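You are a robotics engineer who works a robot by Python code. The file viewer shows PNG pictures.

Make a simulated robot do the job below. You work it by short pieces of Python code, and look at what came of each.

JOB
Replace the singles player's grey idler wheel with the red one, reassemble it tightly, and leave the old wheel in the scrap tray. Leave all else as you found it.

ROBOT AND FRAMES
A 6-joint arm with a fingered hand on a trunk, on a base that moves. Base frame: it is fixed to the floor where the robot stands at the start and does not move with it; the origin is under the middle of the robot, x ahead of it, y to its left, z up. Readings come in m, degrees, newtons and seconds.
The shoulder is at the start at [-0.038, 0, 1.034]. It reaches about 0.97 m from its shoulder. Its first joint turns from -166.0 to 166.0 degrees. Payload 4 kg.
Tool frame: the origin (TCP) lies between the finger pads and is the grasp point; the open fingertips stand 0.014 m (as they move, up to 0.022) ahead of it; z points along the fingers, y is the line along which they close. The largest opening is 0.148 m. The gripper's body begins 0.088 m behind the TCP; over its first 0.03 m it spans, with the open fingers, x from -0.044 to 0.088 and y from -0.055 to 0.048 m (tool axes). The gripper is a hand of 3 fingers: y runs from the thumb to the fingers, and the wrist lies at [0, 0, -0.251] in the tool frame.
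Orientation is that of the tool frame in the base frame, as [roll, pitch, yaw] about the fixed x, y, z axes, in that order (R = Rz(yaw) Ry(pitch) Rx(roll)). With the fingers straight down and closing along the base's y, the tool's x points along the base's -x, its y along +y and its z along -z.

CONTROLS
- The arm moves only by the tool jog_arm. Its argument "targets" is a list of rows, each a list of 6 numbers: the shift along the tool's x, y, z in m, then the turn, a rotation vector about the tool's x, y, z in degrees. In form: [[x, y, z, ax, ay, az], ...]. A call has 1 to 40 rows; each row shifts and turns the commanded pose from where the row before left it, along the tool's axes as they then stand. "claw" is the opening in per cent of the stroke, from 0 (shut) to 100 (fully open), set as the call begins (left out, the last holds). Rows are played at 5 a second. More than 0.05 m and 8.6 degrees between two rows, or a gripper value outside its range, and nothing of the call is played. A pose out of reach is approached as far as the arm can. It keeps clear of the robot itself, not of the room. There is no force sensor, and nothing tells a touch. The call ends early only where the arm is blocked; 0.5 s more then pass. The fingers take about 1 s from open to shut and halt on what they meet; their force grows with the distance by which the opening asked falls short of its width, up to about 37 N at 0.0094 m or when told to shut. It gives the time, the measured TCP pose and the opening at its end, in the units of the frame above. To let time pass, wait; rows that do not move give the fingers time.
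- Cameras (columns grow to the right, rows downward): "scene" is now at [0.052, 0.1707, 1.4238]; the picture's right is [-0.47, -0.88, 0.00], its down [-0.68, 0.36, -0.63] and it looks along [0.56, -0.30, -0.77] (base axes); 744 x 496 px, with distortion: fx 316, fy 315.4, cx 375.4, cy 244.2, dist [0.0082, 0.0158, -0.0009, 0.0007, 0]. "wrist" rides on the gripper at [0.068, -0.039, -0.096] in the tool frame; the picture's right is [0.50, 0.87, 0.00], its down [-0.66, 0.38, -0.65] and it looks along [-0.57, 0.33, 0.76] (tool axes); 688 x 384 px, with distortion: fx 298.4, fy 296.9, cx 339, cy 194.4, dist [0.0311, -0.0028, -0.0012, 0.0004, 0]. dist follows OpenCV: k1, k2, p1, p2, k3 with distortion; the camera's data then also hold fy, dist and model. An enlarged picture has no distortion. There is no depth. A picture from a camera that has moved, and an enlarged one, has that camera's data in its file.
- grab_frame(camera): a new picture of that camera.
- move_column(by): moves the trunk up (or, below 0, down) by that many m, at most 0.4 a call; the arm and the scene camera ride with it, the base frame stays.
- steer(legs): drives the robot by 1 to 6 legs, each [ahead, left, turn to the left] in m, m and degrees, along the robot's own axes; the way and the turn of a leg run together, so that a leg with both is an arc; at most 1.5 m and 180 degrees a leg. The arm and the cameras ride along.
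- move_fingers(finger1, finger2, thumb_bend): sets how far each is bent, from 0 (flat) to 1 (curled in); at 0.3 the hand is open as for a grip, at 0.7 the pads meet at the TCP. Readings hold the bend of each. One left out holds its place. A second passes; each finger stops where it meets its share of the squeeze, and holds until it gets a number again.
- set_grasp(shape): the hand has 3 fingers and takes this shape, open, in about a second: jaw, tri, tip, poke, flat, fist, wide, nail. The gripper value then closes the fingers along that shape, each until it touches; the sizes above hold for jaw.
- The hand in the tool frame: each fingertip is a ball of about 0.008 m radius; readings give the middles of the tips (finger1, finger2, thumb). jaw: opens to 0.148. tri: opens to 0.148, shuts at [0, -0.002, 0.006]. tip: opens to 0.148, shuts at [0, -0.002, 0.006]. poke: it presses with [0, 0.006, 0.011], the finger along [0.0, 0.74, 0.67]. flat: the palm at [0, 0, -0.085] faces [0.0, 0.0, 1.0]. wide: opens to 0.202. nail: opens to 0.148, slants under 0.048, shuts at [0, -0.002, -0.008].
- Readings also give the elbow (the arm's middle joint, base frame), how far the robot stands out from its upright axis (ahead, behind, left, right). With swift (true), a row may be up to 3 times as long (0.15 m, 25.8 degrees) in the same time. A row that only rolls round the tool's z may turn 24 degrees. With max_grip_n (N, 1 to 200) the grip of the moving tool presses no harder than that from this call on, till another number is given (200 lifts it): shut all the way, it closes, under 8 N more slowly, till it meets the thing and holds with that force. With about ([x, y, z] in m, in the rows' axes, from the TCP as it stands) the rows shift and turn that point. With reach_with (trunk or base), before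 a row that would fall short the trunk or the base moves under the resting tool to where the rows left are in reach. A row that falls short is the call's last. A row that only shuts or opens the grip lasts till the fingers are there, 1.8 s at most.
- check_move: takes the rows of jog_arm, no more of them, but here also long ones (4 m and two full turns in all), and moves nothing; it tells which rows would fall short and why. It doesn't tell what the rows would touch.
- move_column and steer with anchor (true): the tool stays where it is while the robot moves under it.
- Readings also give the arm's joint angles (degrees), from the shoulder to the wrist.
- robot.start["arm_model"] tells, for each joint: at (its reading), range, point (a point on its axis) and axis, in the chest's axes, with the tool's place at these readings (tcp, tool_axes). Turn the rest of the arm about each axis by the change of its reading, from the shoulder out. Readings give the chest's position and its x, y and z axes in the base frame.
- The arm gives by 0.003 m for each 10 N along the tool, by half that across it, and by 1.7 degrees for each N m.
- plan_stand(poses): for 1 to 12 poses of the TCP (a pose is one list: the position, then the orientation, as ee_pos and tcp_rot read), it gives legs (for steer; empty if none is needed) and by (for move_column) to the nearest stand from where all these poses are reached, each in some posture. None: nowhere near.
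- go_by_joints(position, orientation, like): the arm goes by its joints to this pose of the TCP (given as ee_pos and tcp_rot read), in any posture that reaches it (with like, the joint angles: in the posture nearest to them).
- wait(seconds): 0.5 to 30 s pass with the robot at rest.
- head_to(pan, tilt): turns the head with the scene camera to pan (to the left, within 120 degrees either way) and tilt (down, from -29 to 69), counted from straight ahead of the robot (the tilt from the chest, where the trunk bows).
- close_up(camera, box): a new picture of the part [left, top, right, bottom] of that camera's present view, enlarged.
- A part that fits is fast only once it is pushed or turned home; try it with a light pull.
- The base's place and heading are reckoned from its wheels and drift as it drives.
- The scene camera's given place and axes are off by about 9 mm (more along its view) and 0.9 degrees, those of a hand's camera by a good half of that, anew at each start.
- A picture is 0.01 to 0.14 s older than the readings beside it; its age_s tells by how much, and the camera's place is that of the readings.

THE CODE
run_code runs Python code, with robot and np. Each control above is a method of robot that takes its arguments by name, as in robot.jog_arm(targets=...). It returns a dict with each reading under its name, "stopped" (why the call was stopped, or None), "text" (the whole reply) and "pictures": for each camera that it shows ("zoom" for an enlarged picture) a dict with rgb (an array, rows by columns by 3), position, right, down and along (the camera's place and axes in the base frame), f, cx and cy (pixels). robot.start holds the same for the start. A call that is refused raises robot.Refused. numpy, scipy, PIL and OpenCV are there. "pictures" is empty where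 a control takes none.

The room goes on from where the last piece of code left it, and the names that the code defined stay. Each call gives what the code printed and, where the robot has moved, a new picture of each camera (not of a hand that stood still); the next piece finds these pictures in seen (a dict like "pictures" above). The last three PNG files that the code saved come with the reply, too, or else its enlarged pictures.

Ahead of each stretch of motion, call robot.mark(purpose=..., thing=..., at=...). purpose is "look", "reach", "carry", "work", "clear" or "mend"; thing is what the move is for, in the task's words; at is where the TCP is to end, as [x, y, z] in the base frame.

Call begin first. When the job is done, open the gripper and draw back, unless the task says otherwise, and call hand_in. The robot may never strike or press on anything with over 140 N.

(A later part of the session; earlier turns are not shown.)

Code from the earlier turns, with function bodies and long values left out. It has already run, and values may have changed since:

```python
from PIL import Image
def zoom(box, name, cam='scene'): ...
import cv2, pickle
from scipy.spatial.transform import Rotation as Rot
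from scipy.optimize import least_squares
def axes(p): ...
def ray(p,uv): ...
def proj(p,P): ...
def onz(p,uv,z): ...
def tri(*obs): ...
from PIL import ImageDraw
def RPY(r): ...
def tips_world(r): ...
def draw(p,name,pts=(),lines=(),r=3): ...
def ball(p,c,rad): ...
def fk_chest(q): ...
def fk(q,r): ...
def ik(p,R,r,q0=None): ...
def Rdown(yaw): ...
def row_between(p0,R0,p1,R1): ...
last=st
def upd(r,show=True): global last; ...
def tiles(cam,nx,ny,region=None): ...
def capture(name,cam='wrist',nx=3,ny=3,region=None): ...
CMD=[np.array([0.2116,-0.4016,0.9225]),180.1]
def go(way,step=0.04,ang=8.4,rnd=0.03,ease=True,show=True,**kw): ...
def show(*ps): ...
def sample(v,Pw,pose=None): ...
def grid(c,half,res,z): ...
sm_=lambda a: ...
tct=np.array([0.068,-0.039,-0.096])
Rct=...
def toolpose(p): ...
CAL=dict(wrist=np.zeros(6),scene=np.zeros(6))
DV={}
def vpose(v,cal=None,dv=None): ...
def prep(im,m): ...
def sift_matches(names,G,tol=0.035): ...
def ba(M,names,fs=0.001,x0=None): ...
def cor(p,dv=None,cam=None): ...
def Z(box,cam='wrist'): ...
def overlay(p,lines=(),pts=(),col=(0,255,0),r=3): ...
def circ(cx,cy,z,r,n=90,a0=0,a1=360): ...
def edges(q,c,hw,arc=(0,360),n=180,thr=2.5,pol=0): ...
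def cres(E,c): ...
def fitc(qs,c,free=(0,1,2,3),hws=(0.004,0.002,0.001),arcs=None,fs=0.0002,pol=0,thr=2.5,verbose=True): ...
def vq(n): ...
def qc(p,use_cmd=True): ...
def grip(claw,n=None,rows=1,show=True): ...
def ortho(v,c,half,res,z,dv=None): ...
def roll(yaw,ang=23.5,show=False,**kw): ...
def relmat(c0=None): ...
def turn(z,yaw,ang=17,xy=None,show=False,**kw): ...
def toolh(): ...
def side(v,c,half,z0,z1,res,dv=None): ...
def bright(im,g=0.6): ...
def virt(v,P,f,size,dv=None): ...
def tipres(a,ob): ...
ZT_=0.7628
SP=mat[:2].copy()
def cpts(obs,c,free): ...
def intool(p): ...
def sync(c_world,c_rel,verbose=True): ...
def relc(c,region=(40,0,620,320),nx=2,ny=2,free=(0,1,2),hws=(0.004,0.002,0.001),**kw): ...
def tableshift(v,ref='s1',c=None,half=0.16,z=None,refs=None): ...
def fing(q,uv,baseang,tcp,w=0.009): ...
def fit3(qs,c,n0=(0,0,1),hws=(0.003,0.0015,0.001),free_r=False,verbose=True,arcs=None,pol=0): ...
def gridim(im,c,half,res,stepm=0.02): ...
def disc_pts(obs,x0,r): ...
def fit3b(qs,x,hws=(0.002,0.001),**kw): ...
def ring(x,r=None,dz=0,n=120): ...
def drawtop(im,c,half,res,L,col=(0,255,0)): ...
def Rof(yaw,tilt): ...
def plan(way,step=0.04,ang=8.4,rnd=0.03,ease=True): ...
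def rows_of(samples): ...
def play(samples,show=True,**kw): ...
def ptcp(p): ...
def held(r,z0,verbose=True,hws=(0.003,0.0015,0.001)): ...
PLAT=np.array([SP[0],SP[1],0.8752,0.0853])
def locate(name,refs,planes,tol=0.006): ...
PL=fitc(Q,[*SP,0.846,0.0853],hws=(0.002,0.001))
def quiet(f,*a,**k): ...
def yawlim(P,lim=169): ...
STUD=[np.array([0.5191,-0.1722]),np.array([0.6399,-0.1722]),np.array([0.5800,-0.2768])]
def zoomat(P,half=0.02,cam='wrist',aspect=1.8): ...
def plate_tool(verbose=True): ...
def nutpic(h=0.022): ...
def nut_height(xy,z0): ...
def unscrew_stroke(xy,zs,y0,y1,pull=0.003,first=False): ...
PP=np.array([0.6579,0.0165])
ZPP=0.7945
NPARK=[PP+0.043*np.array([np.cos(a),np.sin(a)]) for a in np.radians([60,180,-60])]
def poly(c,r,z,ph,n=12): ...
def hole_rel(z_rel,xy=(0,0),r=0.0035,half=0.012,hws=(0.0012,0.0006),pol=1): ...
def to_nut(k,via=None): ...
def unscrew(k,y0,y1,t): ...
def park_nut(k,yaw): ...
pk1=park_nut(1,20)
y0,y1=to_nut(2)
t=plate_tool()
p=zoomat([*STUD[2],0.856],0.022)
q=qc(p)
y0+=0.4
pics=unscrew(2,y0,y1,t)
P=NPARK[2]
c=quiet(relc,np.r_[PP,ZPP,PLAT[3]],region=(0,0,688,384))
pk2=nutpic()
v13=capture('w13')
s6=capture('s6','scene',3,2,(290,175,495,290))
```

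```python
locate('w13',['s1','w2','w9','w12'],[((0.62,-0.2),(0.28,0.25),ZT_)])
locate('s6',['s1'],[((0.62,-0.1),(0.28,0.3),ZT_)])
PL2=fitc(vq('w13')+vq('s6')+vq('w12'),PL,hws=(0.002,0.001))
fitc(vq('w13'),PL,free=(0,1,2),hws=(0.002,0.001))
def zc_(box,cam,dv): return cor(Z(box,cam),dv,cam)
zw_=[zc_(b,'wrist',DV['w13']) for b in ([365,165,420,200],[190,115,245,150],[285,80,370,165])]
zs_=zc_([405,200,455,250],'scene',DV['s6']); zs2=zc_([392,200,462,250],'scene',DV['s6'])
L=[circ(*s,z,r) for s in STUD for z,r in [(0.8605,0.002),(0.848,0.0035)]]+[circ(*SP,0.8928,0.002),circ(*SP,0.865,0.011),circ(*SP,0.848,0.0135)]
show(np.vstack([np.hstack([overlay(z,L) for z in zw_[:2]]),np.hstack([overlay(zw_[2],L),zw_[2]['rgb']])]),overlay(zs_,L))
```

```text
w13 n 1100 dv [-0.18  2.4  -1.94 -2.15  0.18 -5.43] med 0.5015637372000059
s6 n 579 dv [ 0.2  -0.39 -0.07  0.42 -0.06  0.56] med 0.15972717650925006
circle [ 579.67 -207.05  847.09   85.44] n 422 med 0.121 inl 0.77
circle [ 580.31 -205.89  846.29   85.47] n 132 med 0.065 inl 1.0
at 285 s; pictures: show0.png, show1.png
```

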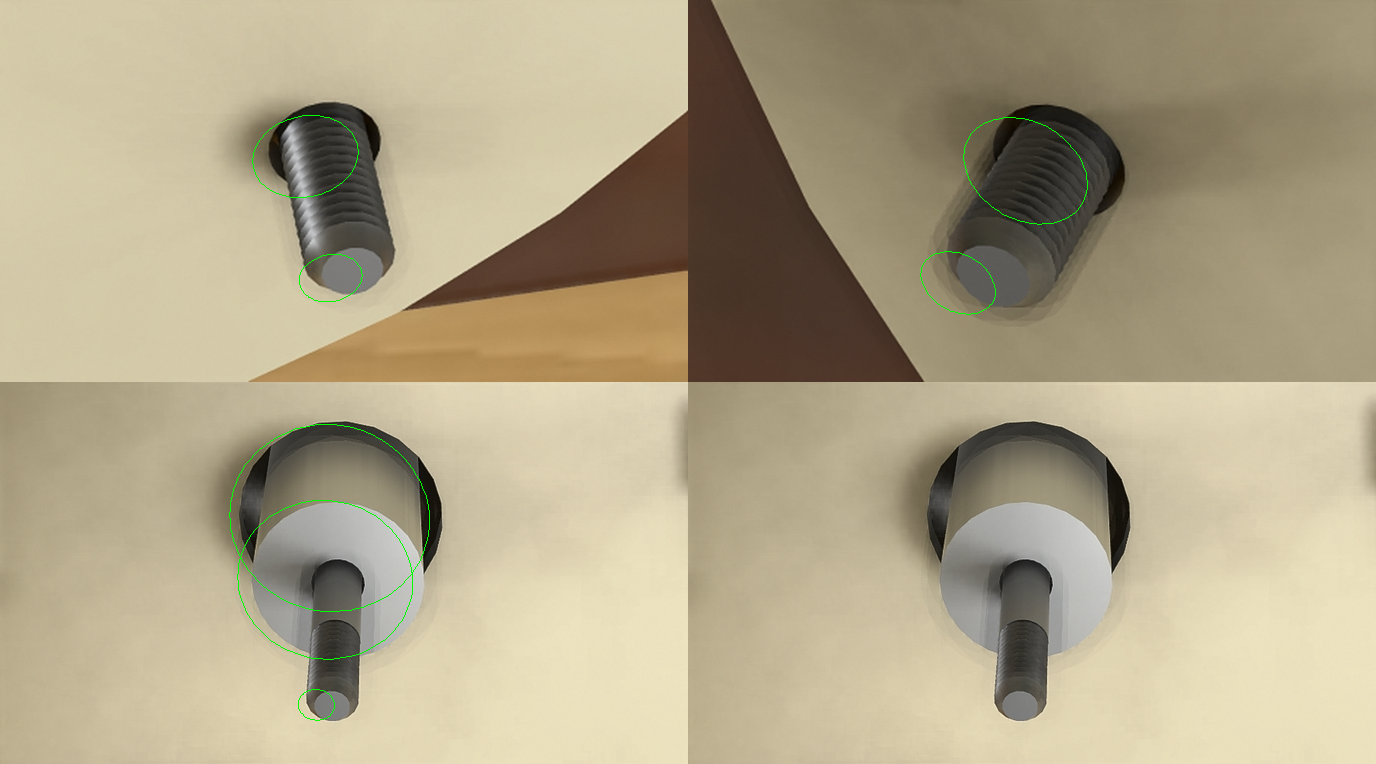

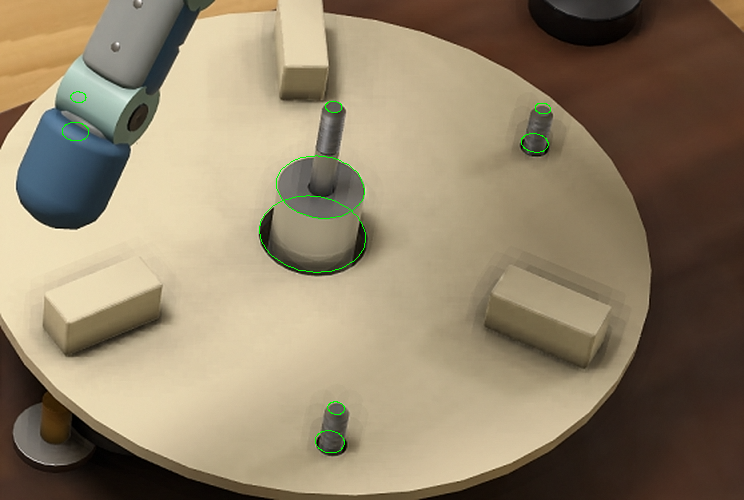

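```python
DV['w13']=np.zeros(6); c=fitc(vq('w13'),PL,free=(0,1,2),hws=(0.003,0.002,0.001)); DV['w13'][:3]=PL[:3]-c[:3]; print(DV['w13']*1000)
q=cor(v13['full'],DV['w13']); zs=zc_([295,220,375,280],'scene',DV['s6']); qs_=cor(s6['full'],DV['s6'])
Q=vq('w13')+vq('s6')
PPc=fitc(Q,[*PP,ZPP,PLAT[3]],hws=(0.002,0.001))
NP=[]
for uw,us in [((567,161),(342,233)),((656,73.5),(340,255))]:
    X,e=tri((q,uw),(qs_,us)); c=fitc(Q,[*X,0.0035],free=(0,1,2),hws=(0.001,0.0006),pol=1); NP.append(c)
t=plate_tool(); CMD[0]=t.copy()
go([(PL[0],PL[1],0.87,140),(PL[0],PL[1],0.8375,140)],step=0.02,rnd=0)
held(PL[3],0.009)
robot.mark(purpose='carry',thing='plate',at=[0.658,0.0165,0.80])
grip(0,6)
held(PL[3],0.009)
show(overlay(zs,[circ(*c) for c in NP]+[circ(*PPc)]),Z([375,175,480,265],'scene'))
```

```text
circle [ 580.66 -207.39  848.17   85.47] n 133 med 0.056 inl 1.0
[-0.9211  0.2666 -1.0924  0.      0.      0.    ]
circle [655.92  16.13 794.4   85.56] n 341 med 0.086 inl 0.85
circle [680.94 -19.73 807.36   3.5 ] n 329 med 0.209 inl 0.68
circle [614.45  15.18 807.25   3.5 ] n 354 med 0.13 inl 0.74
by plate: tool [ 578.45 -206.25  934.58] - cmd [-1.07  0.69 -0.42]
t 287.1 stop None pos [0.5808, -0.207, 0.8362] rot [179.8, 0.1, 139.9] w 0.2016 bend [0.04, 0.05, 0.0] q [22.3, 32.6, 0.0, 88.6, 5.6, 49.0, -75.5] chest [0.0225, -0.0012, 1.04]
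   err mm [ 1.1  0.1 -1.3] rot err [ 0.09 -0.21 -0.1 ]
disc [-0.64  0.81 10.41] tilt [-0.16  0.08]
   in tool [  1.01   0.21 -10.41]
t 288.9 stop None pos [0.5806, -0.2067, 0.8376] rot [179.6, 0.1, 140.0] w 0.1744 bend [0.21, 0.22, 0.15] q [22.4, 32.5, 0.0, 88.6, 5.8, 49.0, -75.7] chest [0.0225, -0.0012, 1.04]
   tips [[0.0814, 0.0477, -0.0013], [-0.0811, 0.0464, -0.0006], [0.0005, -0.0935, -0.0018]] err mm [0.9 0.4 0.1]
disc [-0.89 -0.16  9.25] tilt [-0.1 -0. ]
   in tool [ 0.58 -0.7  -9.25]
at 289 s; pictures: scene, wrist, show0.png, show1.png
```

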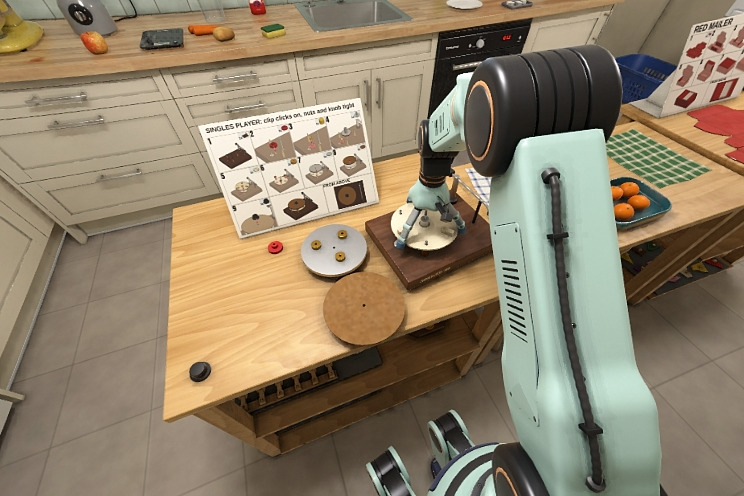

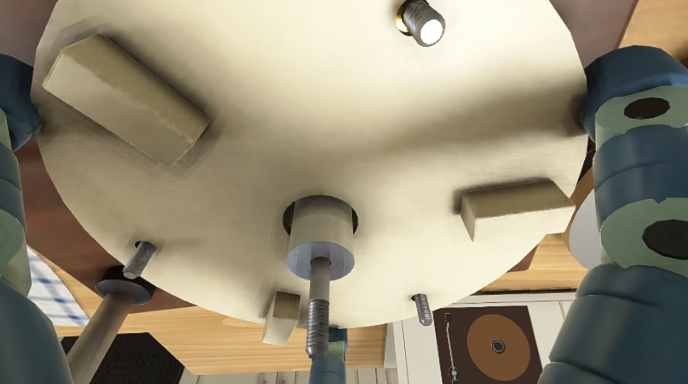

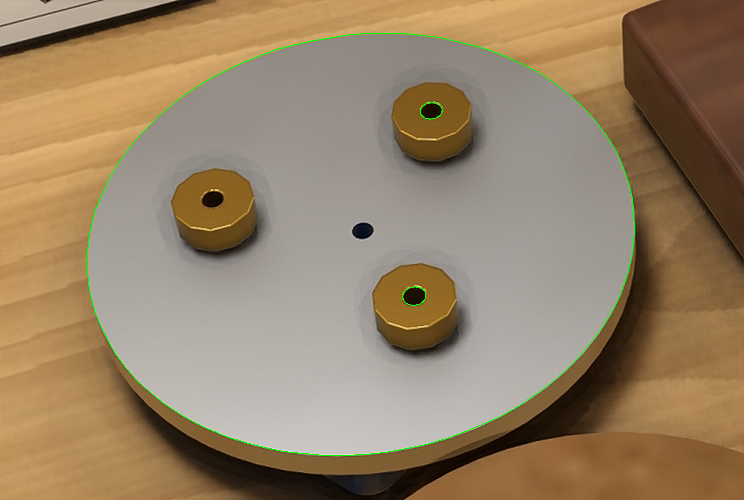

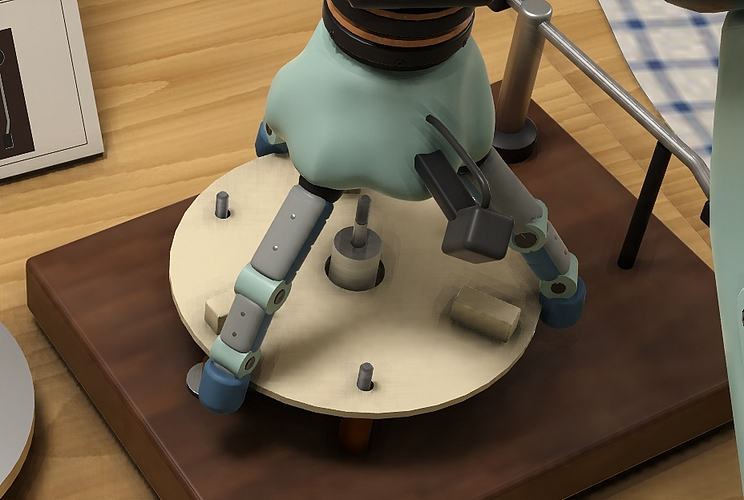

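```python
vplate=capture('wplate')
go([(PL[0],PL[1],0.8605,140)],step=0.004)
held(PL[3],0.009)
show(Z([375,175,480,265],'scene'))
```

```text
t 290.8 stop None pos [0.5817, -0.2065, 0.8599] rot [179.9, 0.2, 140.0] w 0.1747 bend [0.21, 0.22, 0.15] q [22.5, 30.4, 0.0, 88.1, 5.4, 51.7, -75.3] chest [0.0226, -0.0013, 1.04]
   err mm [ 2.   0.6 -0.6] rot err [-0.05 -0.22  0.  ]
disc [-0.96 -0.37  8.72] tilt [-0.47  0.68]
   in tool [ 0.5  -0.9  -8.72]
at 291 s; pictures: scene, wrist, show0.png
```

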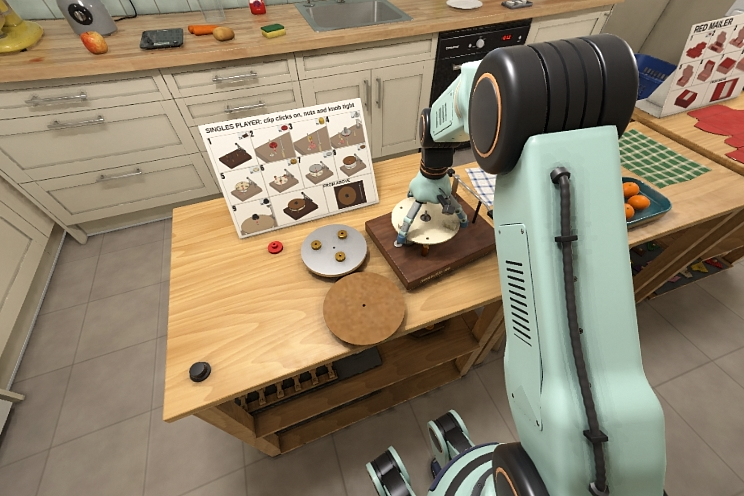

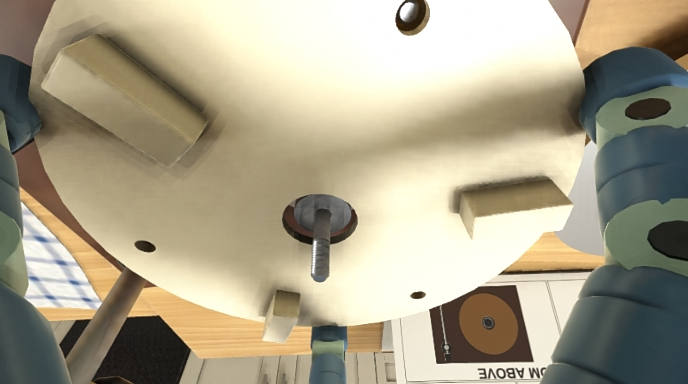

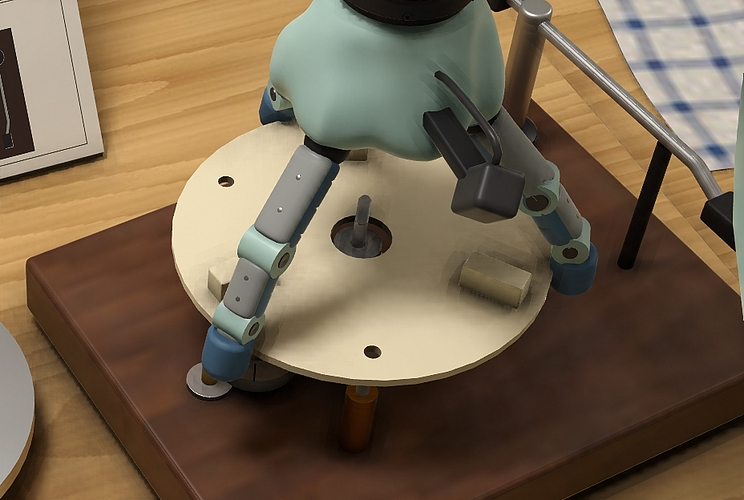

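```python
go([(PL[0],PL[1],0.902,140)],step=0.012)
held(PL[3],0.0087)
show(Z([375,175,480,265],'scene'))
```

```text
t 292.3 stop None pos [0.5805, -0.2058, 0.9006] rot [179.9, 0.2, 140.0] w 0.172 bend [0.21, 0.21, 0.16] q [22.8, 27.3, 0.0, 86.3, 5.1, 56.6, -75.1] chest [0.0225, -0.0012, 1.04]
   err mm [ 0.8  1.3 -1.4] rot err [-0.05 -0.22  0.  ]
disc [-0.72 -0.03  8.15] tilt [-0.15  0.6 ]
   in tool [ 0.53 -0.49 -8.15]
at 292 s; pictures: scene, wrist, show0.png
```

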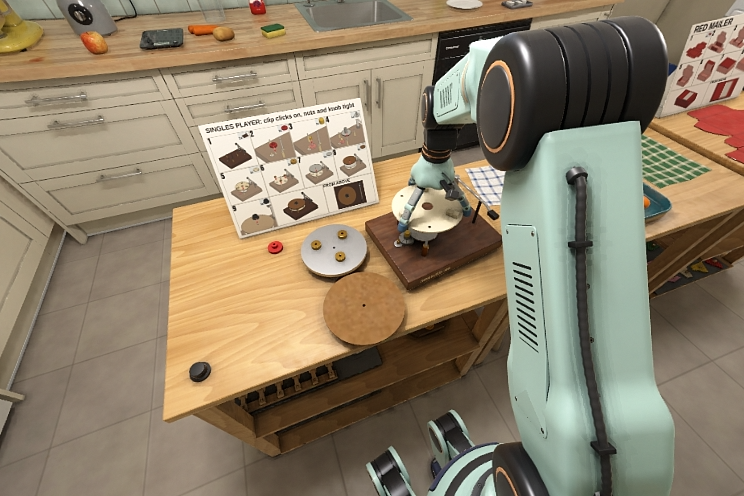

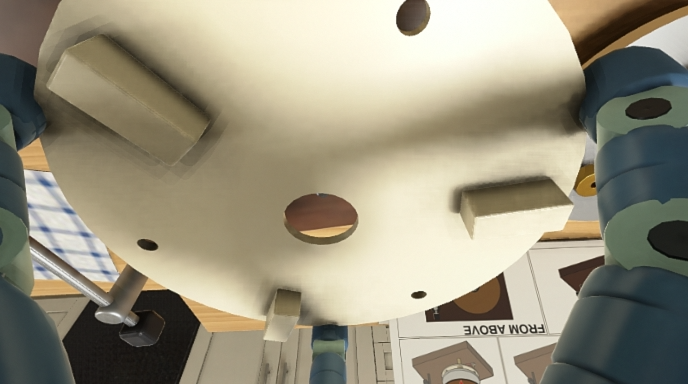

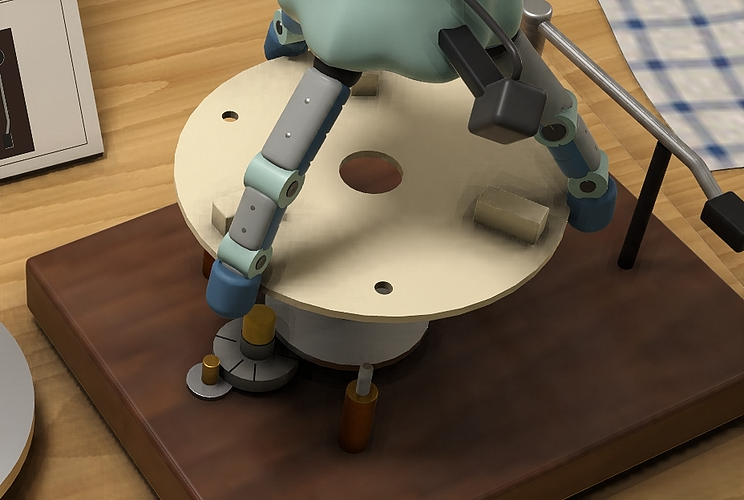

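```python
go([(0.586,-0.19,0.907,140),(0.6575,0.0165,0.895,140),(0.6575,0.0165,0.815,140)],step=0.032,rnd=0.05,show=False,ease=True)
go([(0.6575,0.0165,0.8045,140)],step=0.004,show=False)
d=held(PL[3],0.007)
robot.mark(purpose='clear',thing='plate',at=[0.6575,0.0165,0.88])
grip(95)
d=held(PL[3],0.007); PLATEPARK=(CMD[0].copy(),CMD[1],d.copy())
show(Z([280,195,400,300],'scene'))
```

```text
disc [-0.32  0.04  7.99] tilt [-0.15  0.62]
   in tool [ 0.27 -0.18 -7.99]
t 297.8 stop None pos [0.658, 0.0174, 0.804] rot [180.0, 0.1, 140.0] w 0.1924 bend [0.1, 0.11, 0.04] q [-1.6, 39.8, 0.0, 78.7, -0.3, 50.8, -48.1] chest [0.0225, -0.0012, 1.04]
   tips [[0.0897, 0.0516, -0.0077], [-0.0901, 0.052, -0.0072], [-0.0006, -0.103, -0.0091]] err mm [ 0.5  0.9 -0.5]
disc [-0.14  0.18  6.17] tilt [-0.01  0.13]
   in tool [ 0.22  0.05 -6.17]
at 298 s; pictures: scene, wrist, show0.png
```

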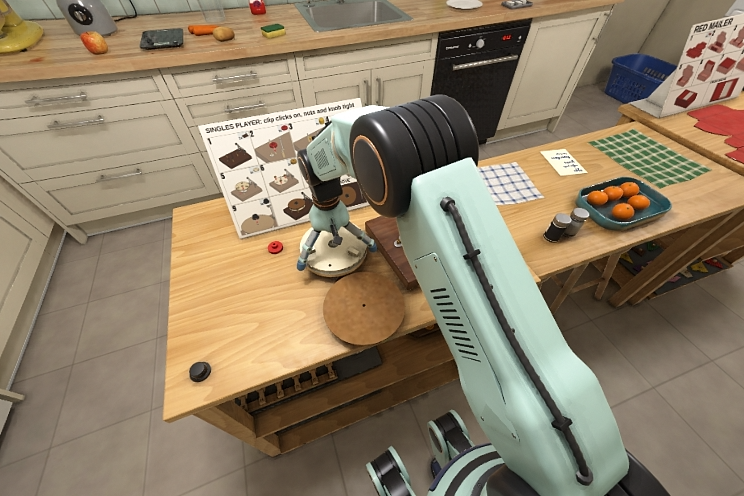

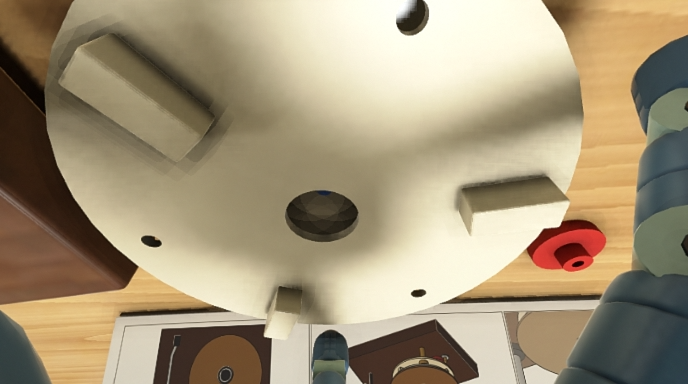

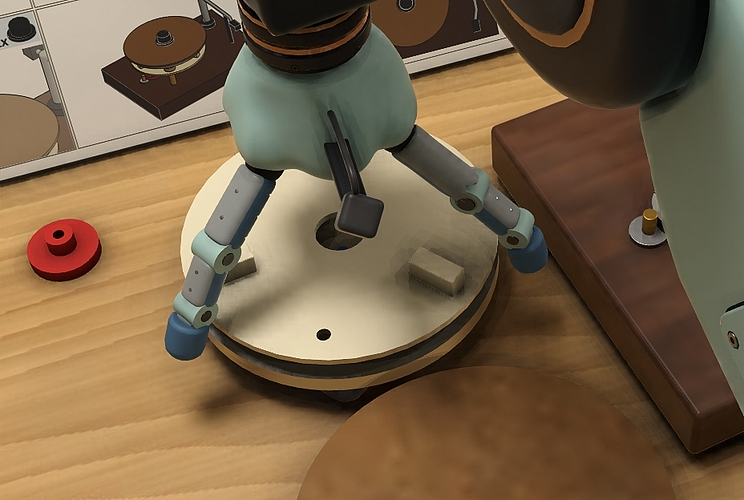

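```python
go([(0.6575,0.0165,0.87,140)],step=0.022,show=False)
upd(robot.set_grasp(shape='tri'),False)
robot.mark(purpose='reach',thing='hub',at=[float(SP[0]),float(SP[1]),0.86])
go([(0.645,-0.02,0.92,130),(0.585,-0.185,0.925,90)],step=0.04,rnd=0.04,claw=50)
v14=capture('w14'); s7=capture('s7','scene',2,2,(365,185,495,275)); print(ptcp(v14['full']))
show(Z([385,205,460,260],'scene'),Z([220,0,440,190]))
```

```text
t 302.3 stop None pos [0.5852, -0.1854, 0.923] rot [-180.0, -0.2, 89.8] w 0.0735 bend [0.51, 0.5, 0.5] q [20.6, 25.2, 0.0, 85.6, 4.5, 59.4, -22.3] chest [0.0225, -0.0014, 1.04]
   err mm [ 0.2 -0.4 -2. ] rot err [ 0.2 -0.  -0.2]
(array([-0.17,  0.36, -0.58]), array([ 0.14,  0.02, -0.12]))
at 302 s; pictures: scene, wrist, show0.png, show1.png
```

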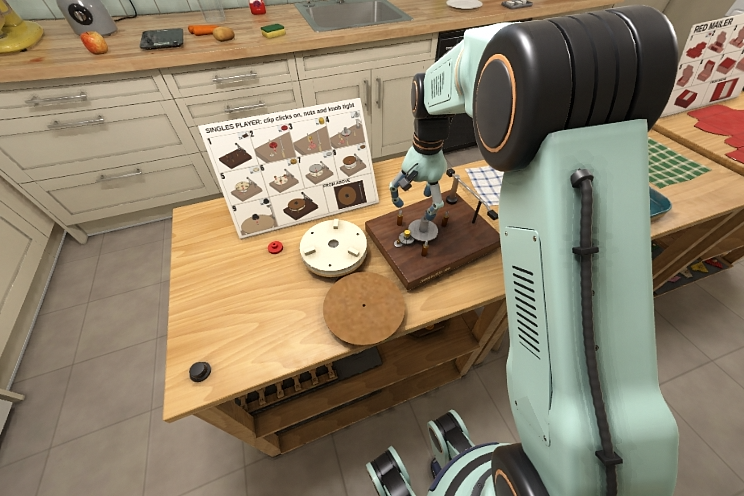

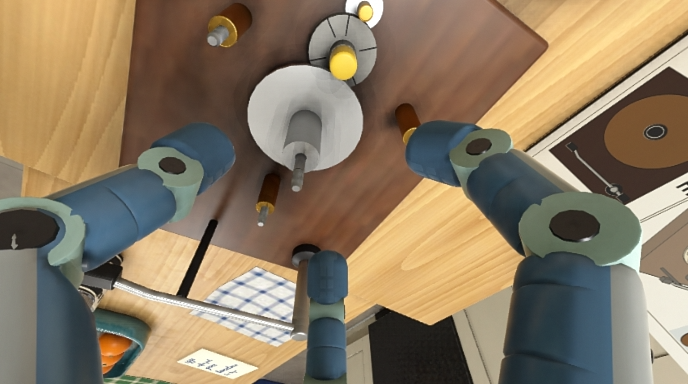

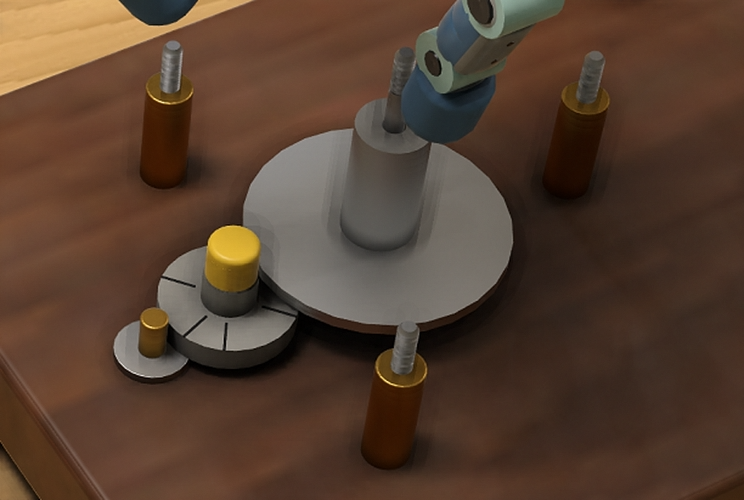

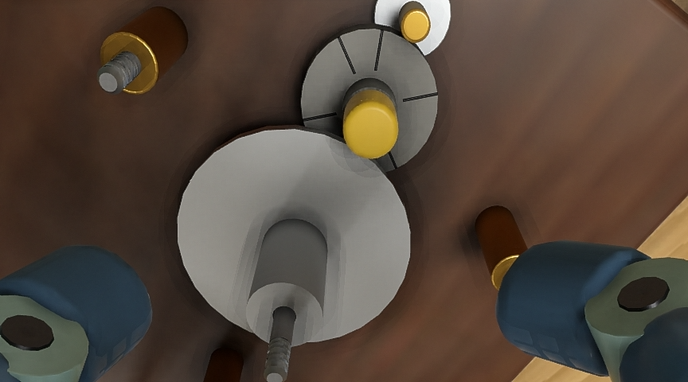

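```python
zs7=Z([385,205,460,260],'scene'); zw14=Z([220,0,440,190]); zw14b=Z([190,110,330,240]); zw14c=Z([295,0,395,100])
show(zw14b,zw14c,Z([392,222,428,252],'scene'))
zs7b=Z([392,222,428,252],'scene')
```

```text
at 302 s; pictures: show0.png, show1.png, show2.png
```

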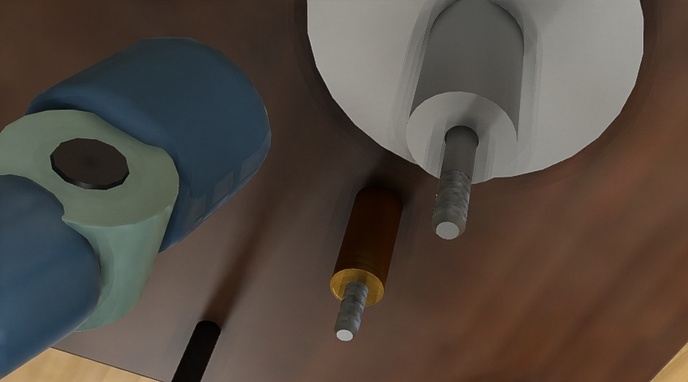

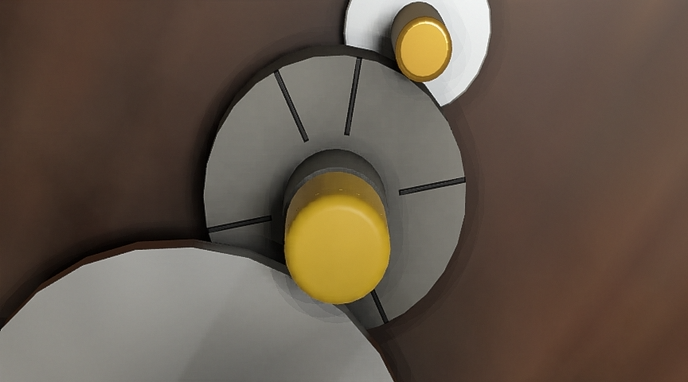

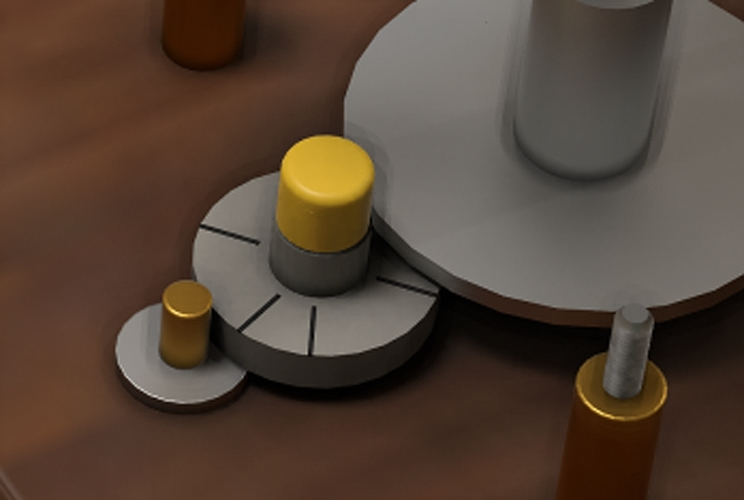

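```python
ZS=0.8605; ZSP=0.8928
def pnp(obs,rot_sig=0.002,verbose=True):
    """obs: (raw picture, uv, world point) -> pose correction of the view"""
    def f(x): return np.r_[np.concatenate([(proj(cor(p,x),P)[0]-uv)/p['f']/0.0006 for p,uv,P in obs]),x[3:]/rot_sig,x[:3]/0.003]
    s=least_squares(f,np.zeros(6),x_scale=1e-3)
    if verbose: print('pnp',np.round(s.x*1000,2),'res',np.round(s.fun[:-6],1))
    return s.x
locate('s7',['s1'],[((0.62,-0.2),(0.28,0.25),ZT_)])
DV['w14']=pnp([(zw14,(107,81),[*STUD[0],ZS]),(zw14b,(345,335),[*STUD[2],ZS]),(zw14b,(447,230),[*SP,ZSP])])
qs7=cor(zs7,DV['s7']); print(proj(qs7,[[*s,ZS] for s in STUD]),proj(qs7,[*SP,ZSP]))
qa=cor(zw14c,DV['w14']); qb=cor(zs7b,DV['s7'])
clipX,e=tri((qa,(338,248)),(qb,(327,168))); print('clip top',clipX,e)
pinX,e=tri((qa,(423,49)),(qb,(187,297))); print('pin top',pinX,e)
for ua,ub in [((464,181),(201,227)),((359,60),(241,330)),((277,71),(311,355)),((208,230),(437,294))]: print('idler rim',tri((qa,ua),(qb,ub)))
Q=[qa,qb,qs7,cor(zw14,DV['w14'])]
IDL=cpts([(qa,[(464,181),(359,58),(276,70),(207,230),(386,322),(440,108),(215,145)]),(qb,[(201,227),(241,330),(311,356),(437,294),(250,178)])],[*clipX[:2],0.82,0.02],(0,1,2,3))
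HUBF=cpts([(cor(zw14,DV['w14']),[(178,225),(410,230),(300,129),(380,165),(350,334),(205,160)]),(qs7,[(244,210),(513,235),(380,325),(330,131),(480,292),(290,295)])],[*SP,0.825,0.04],(0,1,2,3))
L=[circ(*IDL),circ(*IDL[:2],IDL[2]-0.008,IDL[3]),circ(*IDL[:3],0.0075),circ(*IDL[:2],IDL[2]+0.010,0.0075),circ(*clipX,0.007),circ(*HUBF),circ(*SP,0.865,0.011)]
show(overlay(qb,L),overlay(qa,L))
```

```text
s7 n 198 dv [ 0.4   0.29  0.24 -0.32  0.64  0.75] med 0.22492711396368895
pnp [-0.44 -0.53 -0.45 -2.6   0.01  3.78] res [-0.4  0.3  0.6  1.3  0.  -1.3]
[[407.6513 325.8215]
 [173.3243  42.9298]
 [595.6791  53.4652]] [[405.5604  51.9631]]
clip top [ 0.5792 -0.157   0.8416] [0.0001, 0.0001]
pin top [ 0.5793 -0.1328  0.8233] [0.0001, 0.0001]
idler rim (array([ 0.5953, -0.1451,  0.8178]), [0.0001, 0.0001])
idler rim (array([ 0.5728, -0.1392,  0.8185]), [0.0, 0.0])
idler rim (array([ 0.5632, -0.1463,  0.8184]), [0.0001, 0.0001])
idler rim (array([ 0.5642, -0.1706,  0.8192]), [0.0, 0.0])
[ 579.57 -157.7   818.88   20.12] [-0.17 -0.07  0.09  0.17 -0.03  0.21 -0.26 -0.2  -0.11  0.3  -0.11  0.28]
[ 579.61 -206.85  825.1    38.63] [-0.08 -0.24 -0.01  0.55  0.56  0.17 -0.51  0.33  0.34 -0.36 -0.84  0.14]
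at 302 s; pictures: show0.png, show1.png
```

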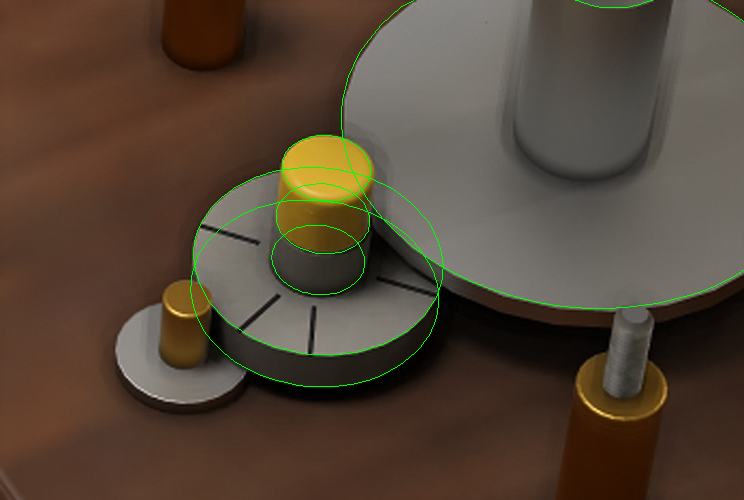

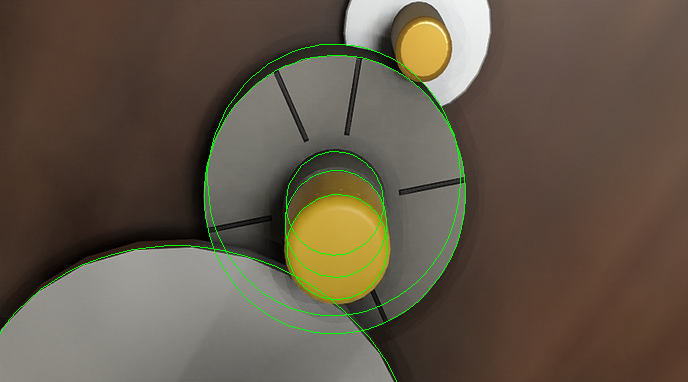

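```python
IP=np.array([0.5795,-0.1573])
def tool_of(p,dv):
    """TCP of a registered wrist picture"""
    q=cor(p,dv,'wrist'); Rc=axes(q); R=Rc@Rot.from_rotvec(CAL['wrist'][3:]).as_matrix().T@Rct.T
    return q['position']-R@(tct+Rct@CAL['wrist'][:3])
t=tool_of(zw14,DV['w14']); print((t-CMD[0])*1000); CMD[0]=0.5*(t+CMD[0])
go([(*SP,0.912,90),(*SP,0.8615,90)],step=0.018,rnd=0.012,claw=28)
c=relc([*SP,0.865,0.011],region=(270,140,380,260),nx=1,ny=1,hws=(0.002,0.001))
pa=nutpic(0.035)
robot.mark(purpose='carry',thing='hub',at=[0.575,0.19,0.81])
grip(0,12)
pb=nutpic(0.035)
go([(*SP,0.885,90)],step=0.006,ease=False,show=False)
go([(*SP,0.96,90)],step=0.015)
show(np.vstack([pa['rgb'],pb['rgb']]),Z([385,170,475,250],'scene'))
```

```text
[-0.3338 -0.2619 -0.8374]
t 304.1 stop None pos [0.5804, -0.2076, 0.8604] rot [-180.0, -0.1, 89.8] w 0.0418 bend [0.59, 0.59, 0.59] q [22.4, 30.5, 0.0, 87.9, 5.2, 52.0, -25.0] chest [0.0225, -0.0012, 1.04]
   err mm [ 0.9 -0.7 -1.1] rot err [ 0.1 -0.  -0.2]
circle [ 0.3  -0.73  2.63 11.  ] n 162 med 0.017 inl 0.97
t 306.1 stop None pos [0.5803, -0.2075, 0.8605] rot [-179.9, -0.1, 89.8] w 0.0172 bend [0.66, 0.66, 0.65] q [22.4, 30.5, 0.0, 87.8, 5.2, 52.1, -25.0] chest [0.0224, -0.0012, 1.04]
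   tips [[0.0144, 0.008, 0.0056], [-0.0141, 0.0075, 0.005], [0.0, -0.0168, 0.0061]] err mm [ 0.8 -0.6 -1. ]
t 308.9 stop None pos [0.5796, -0.2059, 0.9605] rot [-180.0, -0.1, 89.8] w 0.0171 bend [0.66, 0.66, 0.65] q [23.1, 23.6, 0.0, 82.1, 4.6, 64.6, -24.5] chest [0.0225, -0.0012, 1.04]
   err mm [0.1 1.  0.5] rot err [ 0.1 -0.  -0.2]
at 309 s; pictures: scene, wrist, show0.png, show1.png
```

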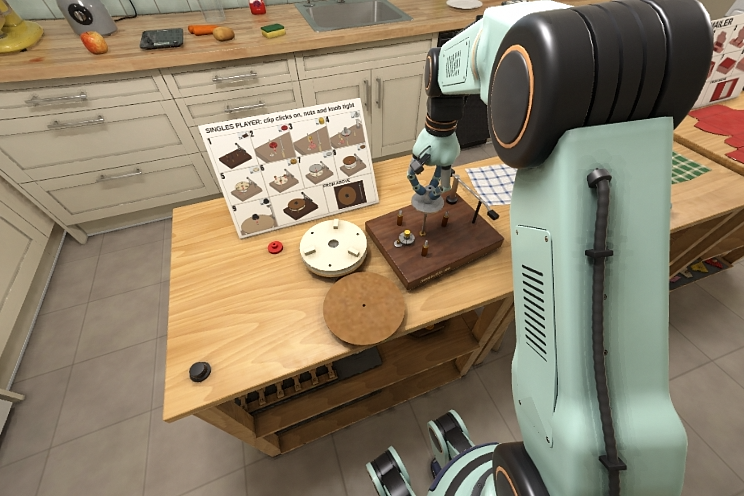

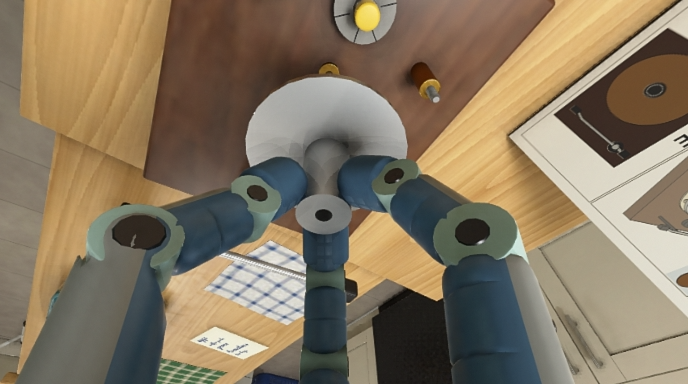

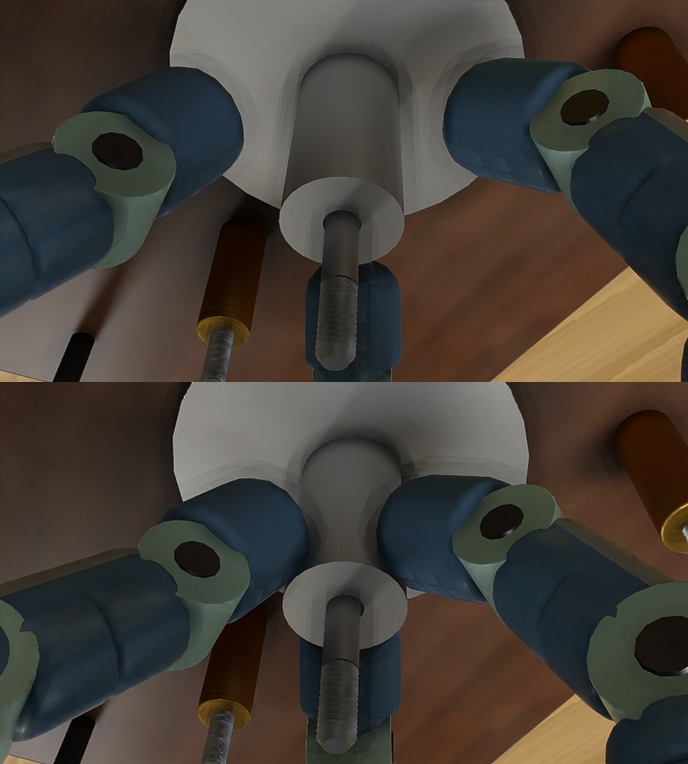

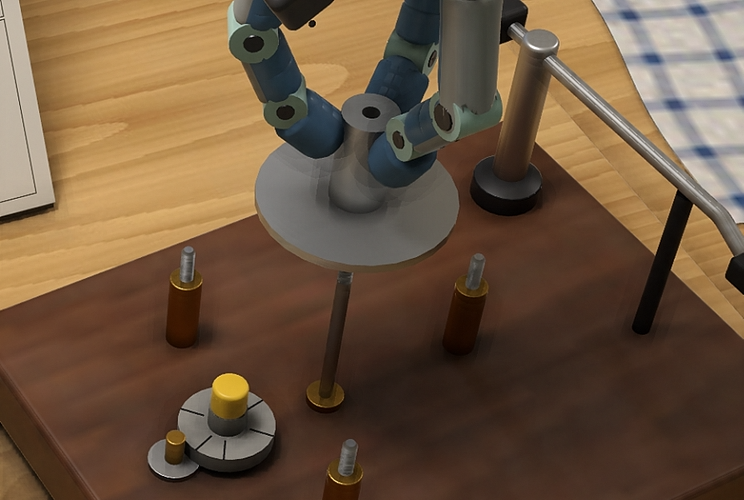

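```python
zw_=Z([300,50,360,90]); zs_=Z([410,222,436,242],'scene'); g=robot.grab_frame(camera='wrist')['pictures']['wrist']
qs_=cor(zs_,DV['s7']); 
o,d=ray(cor(Z([385,170,475,250],'scene'),DV['s7']),(325,394)); s=least_squares(lambda s:(o+s*d)[:2]-SP,[0.7]).x[0]; print('collar top',o+s*d)
ct=relc([CMD[0][0],CMD[0][1],CMD[0][2]+0.0026,0.011],region=(280,180,370,250),nx=1,ny=1,hws=(0.002,0.001))
cf=relc([CMD[0][0],CMD[0][1],CMD[0][2]-0.0374,0.0386],region=(235,60,420,200),nx=1,ny=1,hws=(0.003,0.0015,0.001))
HUBP=np.array([0.575,0.195])
go([(0.578,-0.10,0.96,90),(*HUBP,0.93,90),(*HUBP,0.826,90)],step=0.045,rnd=0.06)
vh=capture('wh',nx=2,ny=2); locate('wh',['s1','w7','w8'],[((0.6,0.25),(0.2,0.18),ZT_)],tol=0.008)
t=tool_of(vh['full'],DV['wh']); print((t-CMD[0])*1000)
show(zw_,zs_)
```

```text
collar top [ 0.5796 -0.2068  0.811 ]
circle [ 1.28 -1.16  2.79 11.  ] n 180 med 0.017 inl 1.0
circle [  1.12  -0.44 -36.53  38.6 ] n 110 med 0.063 inl 0.91
t 311.9 stop None pos [0.5767, 0.1939, 0.8265] rot [-179.9, 0.0, 89.8] w 0.0171 bend [0.66, 0.66, 0.65] q [-20.9, 32.4, 0.0, 90.7, -5.1, 47.1, 24.2] chest [0.0227, -0.0012, 1.04]
   err mm [ 1.7 -1.1  0.5] rot err [ 0.   0.1 -0.2]
wh n 326 dv [-1.24 -1.2   0.85  0.76 -0.3   1.  ] med 0.6147111272738481
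[-0.2661 -2.4682  2.3036]
at 312 s; pictures: scene, wrist, show0.png, show1.png
```

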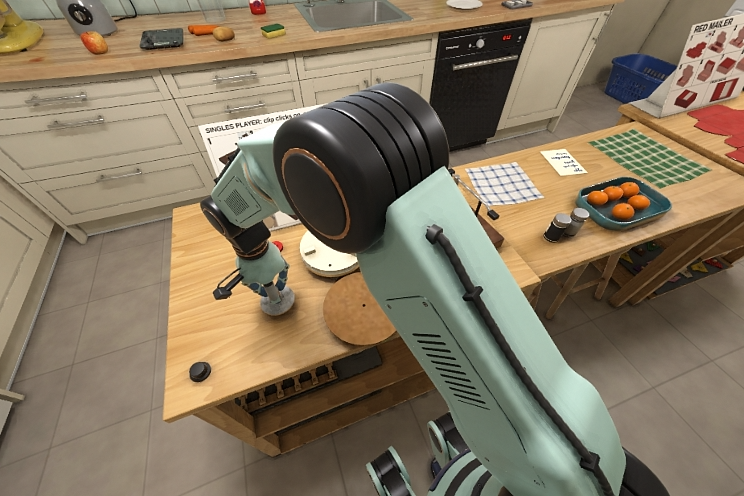

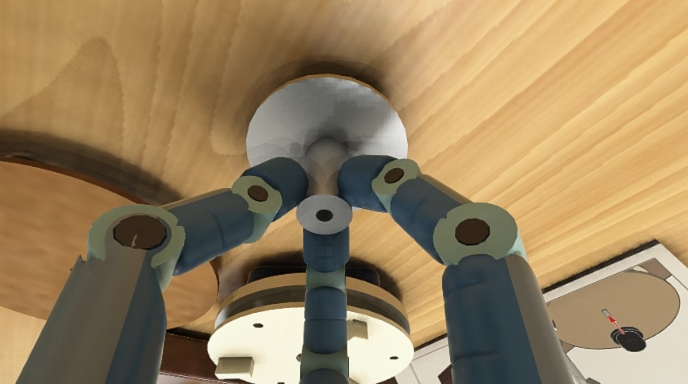

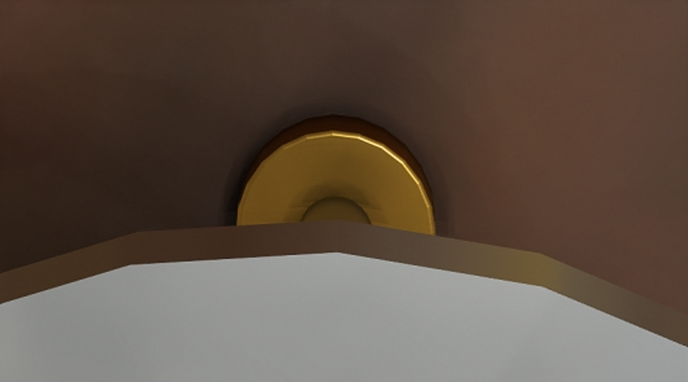

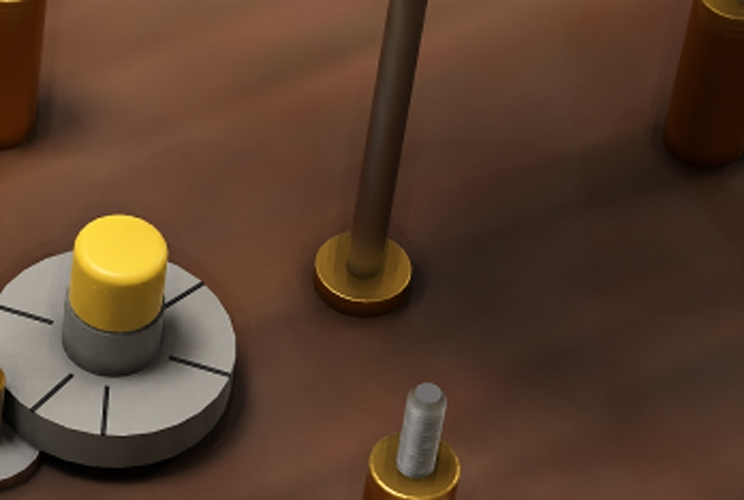

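```python
go([(*HUBP,0.8118,90)],step=0.005,show=False)
robot.mark(purpose='clear',thing='hub',at=[0.575,0.195,0.87])
grip(26)
c=relc([CMD[0][0],CMD[0][1],CMD[0][2]+0.0026,0.011],region=(280,180,370,250),nx=1,ny=1,hws=(0.003,0.002,0.001))
HUBPARK=(CMD[0].copy(),CMD[1],c.copy(),np.array(last['ee_pos']))
robot.mark(purpose='reach',thing='clip',at=[float(IP[0]),float(IP[1]),0.8405])
go([(*HUBP,0.84,90)],step=0.015,ease=False,show=False)
go([(HUBP[0],HUBP[1]-0.02,0.915,95),(IP[0],IP[1]+0.002,0.915,120),(*IP,0.868,120)],step=0.045,rnd=0.035,claw=21)
def wview(tiles_=((0,0,688,384),)):
    return robot.grab_frame(camera='wrist')['pictures']['wrist']
def find_tip(P,dv=None,r=0.002,half=0.008):
    """centre of a stud's flat tip in an enlarged hand picture"""
    p=zoomat(P,half); q=qc(p); c=quiet(fitc,[q],[*P,r],free=(0,1),hws=(0.0015,0.0008,0.0004),pol=-1)
    return p,proj(q,c[:3])[0],overlay(q,[circ(*c)])
g=wview(); q=qc(g); print(proj(q,[[*s,ZS] for s in STUD]+[[*SP,ZSP]]))
p=zoomat([*IP,0.83],0.03); q=qc(p)
show(overlay(q,[circ(*IP,0.819,0.02),circ(*IP,0.8415,0.007),circ(*IP,0.829,0.0075)]))
```

```text
t 314.1 stop None pos [0.5766, 0.1948, 0.8128] rot [180.0, -0.1, 89.8] w 0.0382 bend [0.6, 0.6, 0.6] q [-20.8, 33.7, 0.0, 90.9, -5.2, 45.6, 24.3] chest [0.0225, -0.0012, 1.04]
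   tips [[0.0236, 0.014, 0.0058], [-0.0234, 0.0139, 0.0063], [-0.0002, -0.0269, 0.0055]] err mm [ 1.6 -0.2  1. ]
circle [ 1.52 -1.16  1.68 11.  ] n 180 med 0.019 inl 0.95
t 317.8 stop None pos [0.5814, -0.1572, 0.8682] rot [179.9, 0.1, 120.0] w 0.0303 bend [0.62, 0.61, 0.62] q [17.5, 27.4, 0.0, 91.4, 4.1, 51.1, -49.6] chest [0.0225, -0.0013, 1.04]
   err mm [1.9 0.1 0.2] rot err [-0.04 -0.14  0.  ]
[[176.9351  87.0306]
 [359.4996 277.0191]
 [135.1367 280.1966]
 [209.941  299.8023]]
at 318 s; pictures: scene, wrist, show0.png
```

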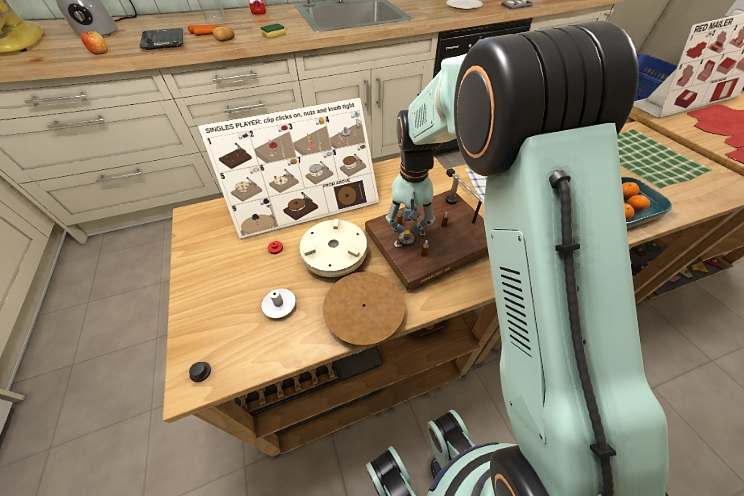

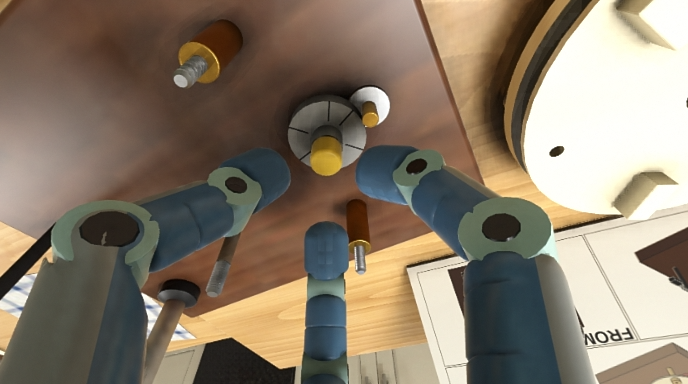

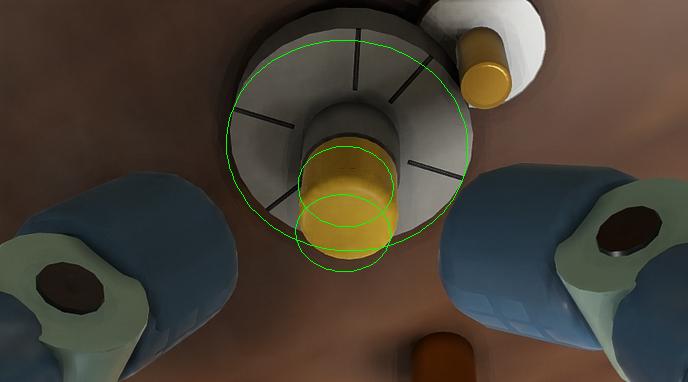

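```python
def find_circle(p,q,c,win=0.004,d=0.00025,pol=0):
    """brute-force search for a known circle; returns pixel centre and a picture"""
    g=cv2.GaussianBlur(p['rgb'].astype(np.float32),(0,0),1.0); g=np.log(g+20)
    a=proj(q,circ(c[0],c[1],c[2],c[3]-d,n=37)[:-1]);b=proj(q,circ(c[0],c[1],c[2],c[3]+d,n=37)[:-1]); c0=proj(q,c[:3])[0]
    px=win*q['f']/((np.array(c[:3])-q['position'])@q['along']); best=np.zeros(2)
    for w,stp in ((px,2.0),(3,0.25)):
        s=np.arange(-w,w+1e-6,stp); U,V=np.meshgrid(s+best[0],s+best[1]); sh=np.stack([U.ravel(),V.ravel()],1)
        def S(x):
            xy=(sh[:,None,:]+x[None]).astype(np.float32); return cv2.remap(g,xy[...,0],xy[...,1],cv2.INTER_LINEAR,borderMode=cv2.BORDER_REPLICATE).sum(2)
        D=S(b)-S(a); D=np.sign(D)*np.sqrt(np.abs(D)); sc_=np.abs(D).mean(1)*0.5+np.abs(D.mean(1))*0.5 if pol==0 else (pol*D).mean(1)
        best=sh[sc_.argmax()]
    im=Image.fromarray(p['rgb']);dr=ImageDraw.Draw(im); L=proj(q,circ(*c,n=40))+best; dr.line([tuple(x) for x in L],fill=(0,255,0))
    uv=c0+best; im=im.crop((int(uv[0])-110,int(uv[1])-110,int(uv[0])+110,int(uv[1])+110))
    return uv,np.array(im),sc_.max()
TIPS=dict(s0=[*STUD[0],ZS],s1=[*STUD[1],ZS],s2=[*STUD[2],ZS],sp=[*SP,ZSP])
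def localise(keys,win=0.004,rot_sig=0.0015):
    obs=[];ims=[]
    for k in keys:
        c=np.array(TIPS[k]+[0.002]) if isinstance(k,str) else np.array(k,float)
        p=zoomat(c[:3],max(0.011,c[3]*1.5)); uv,im,sc_=find_circle(p,qc(p),c,win); obs.append((p,uv,c[:3])); ims.append(im)
    dv=pnp(obs,rot_sig); t=tool_of(p,dv); print('tool',np.round(t*1000,2),'- cmd',np.round((t-CMD[0])*1000,2))
    return t,dv,np.hstack(ims)
t,dv,im=localise(['s0','s1','sp'])
q=cor(p,dv)
show(im,overlay(q,[circ(*IP,0.819,0.02),circ(*IP,0.8415,0.007),circ(*IP,0.829,0.0075)]))
```

```text
pnp [-1.62 -0.35 -0.24  0.22 -1.38  0.55] res [-1.5 -0.4 -1.1  3.1  2.6 -1.7]
tool [ 580.18 -158.63  869.66] - cmd [ 0.68 -1.33  1.66]
at 318 s; pictures: show0.png, show1.png
```

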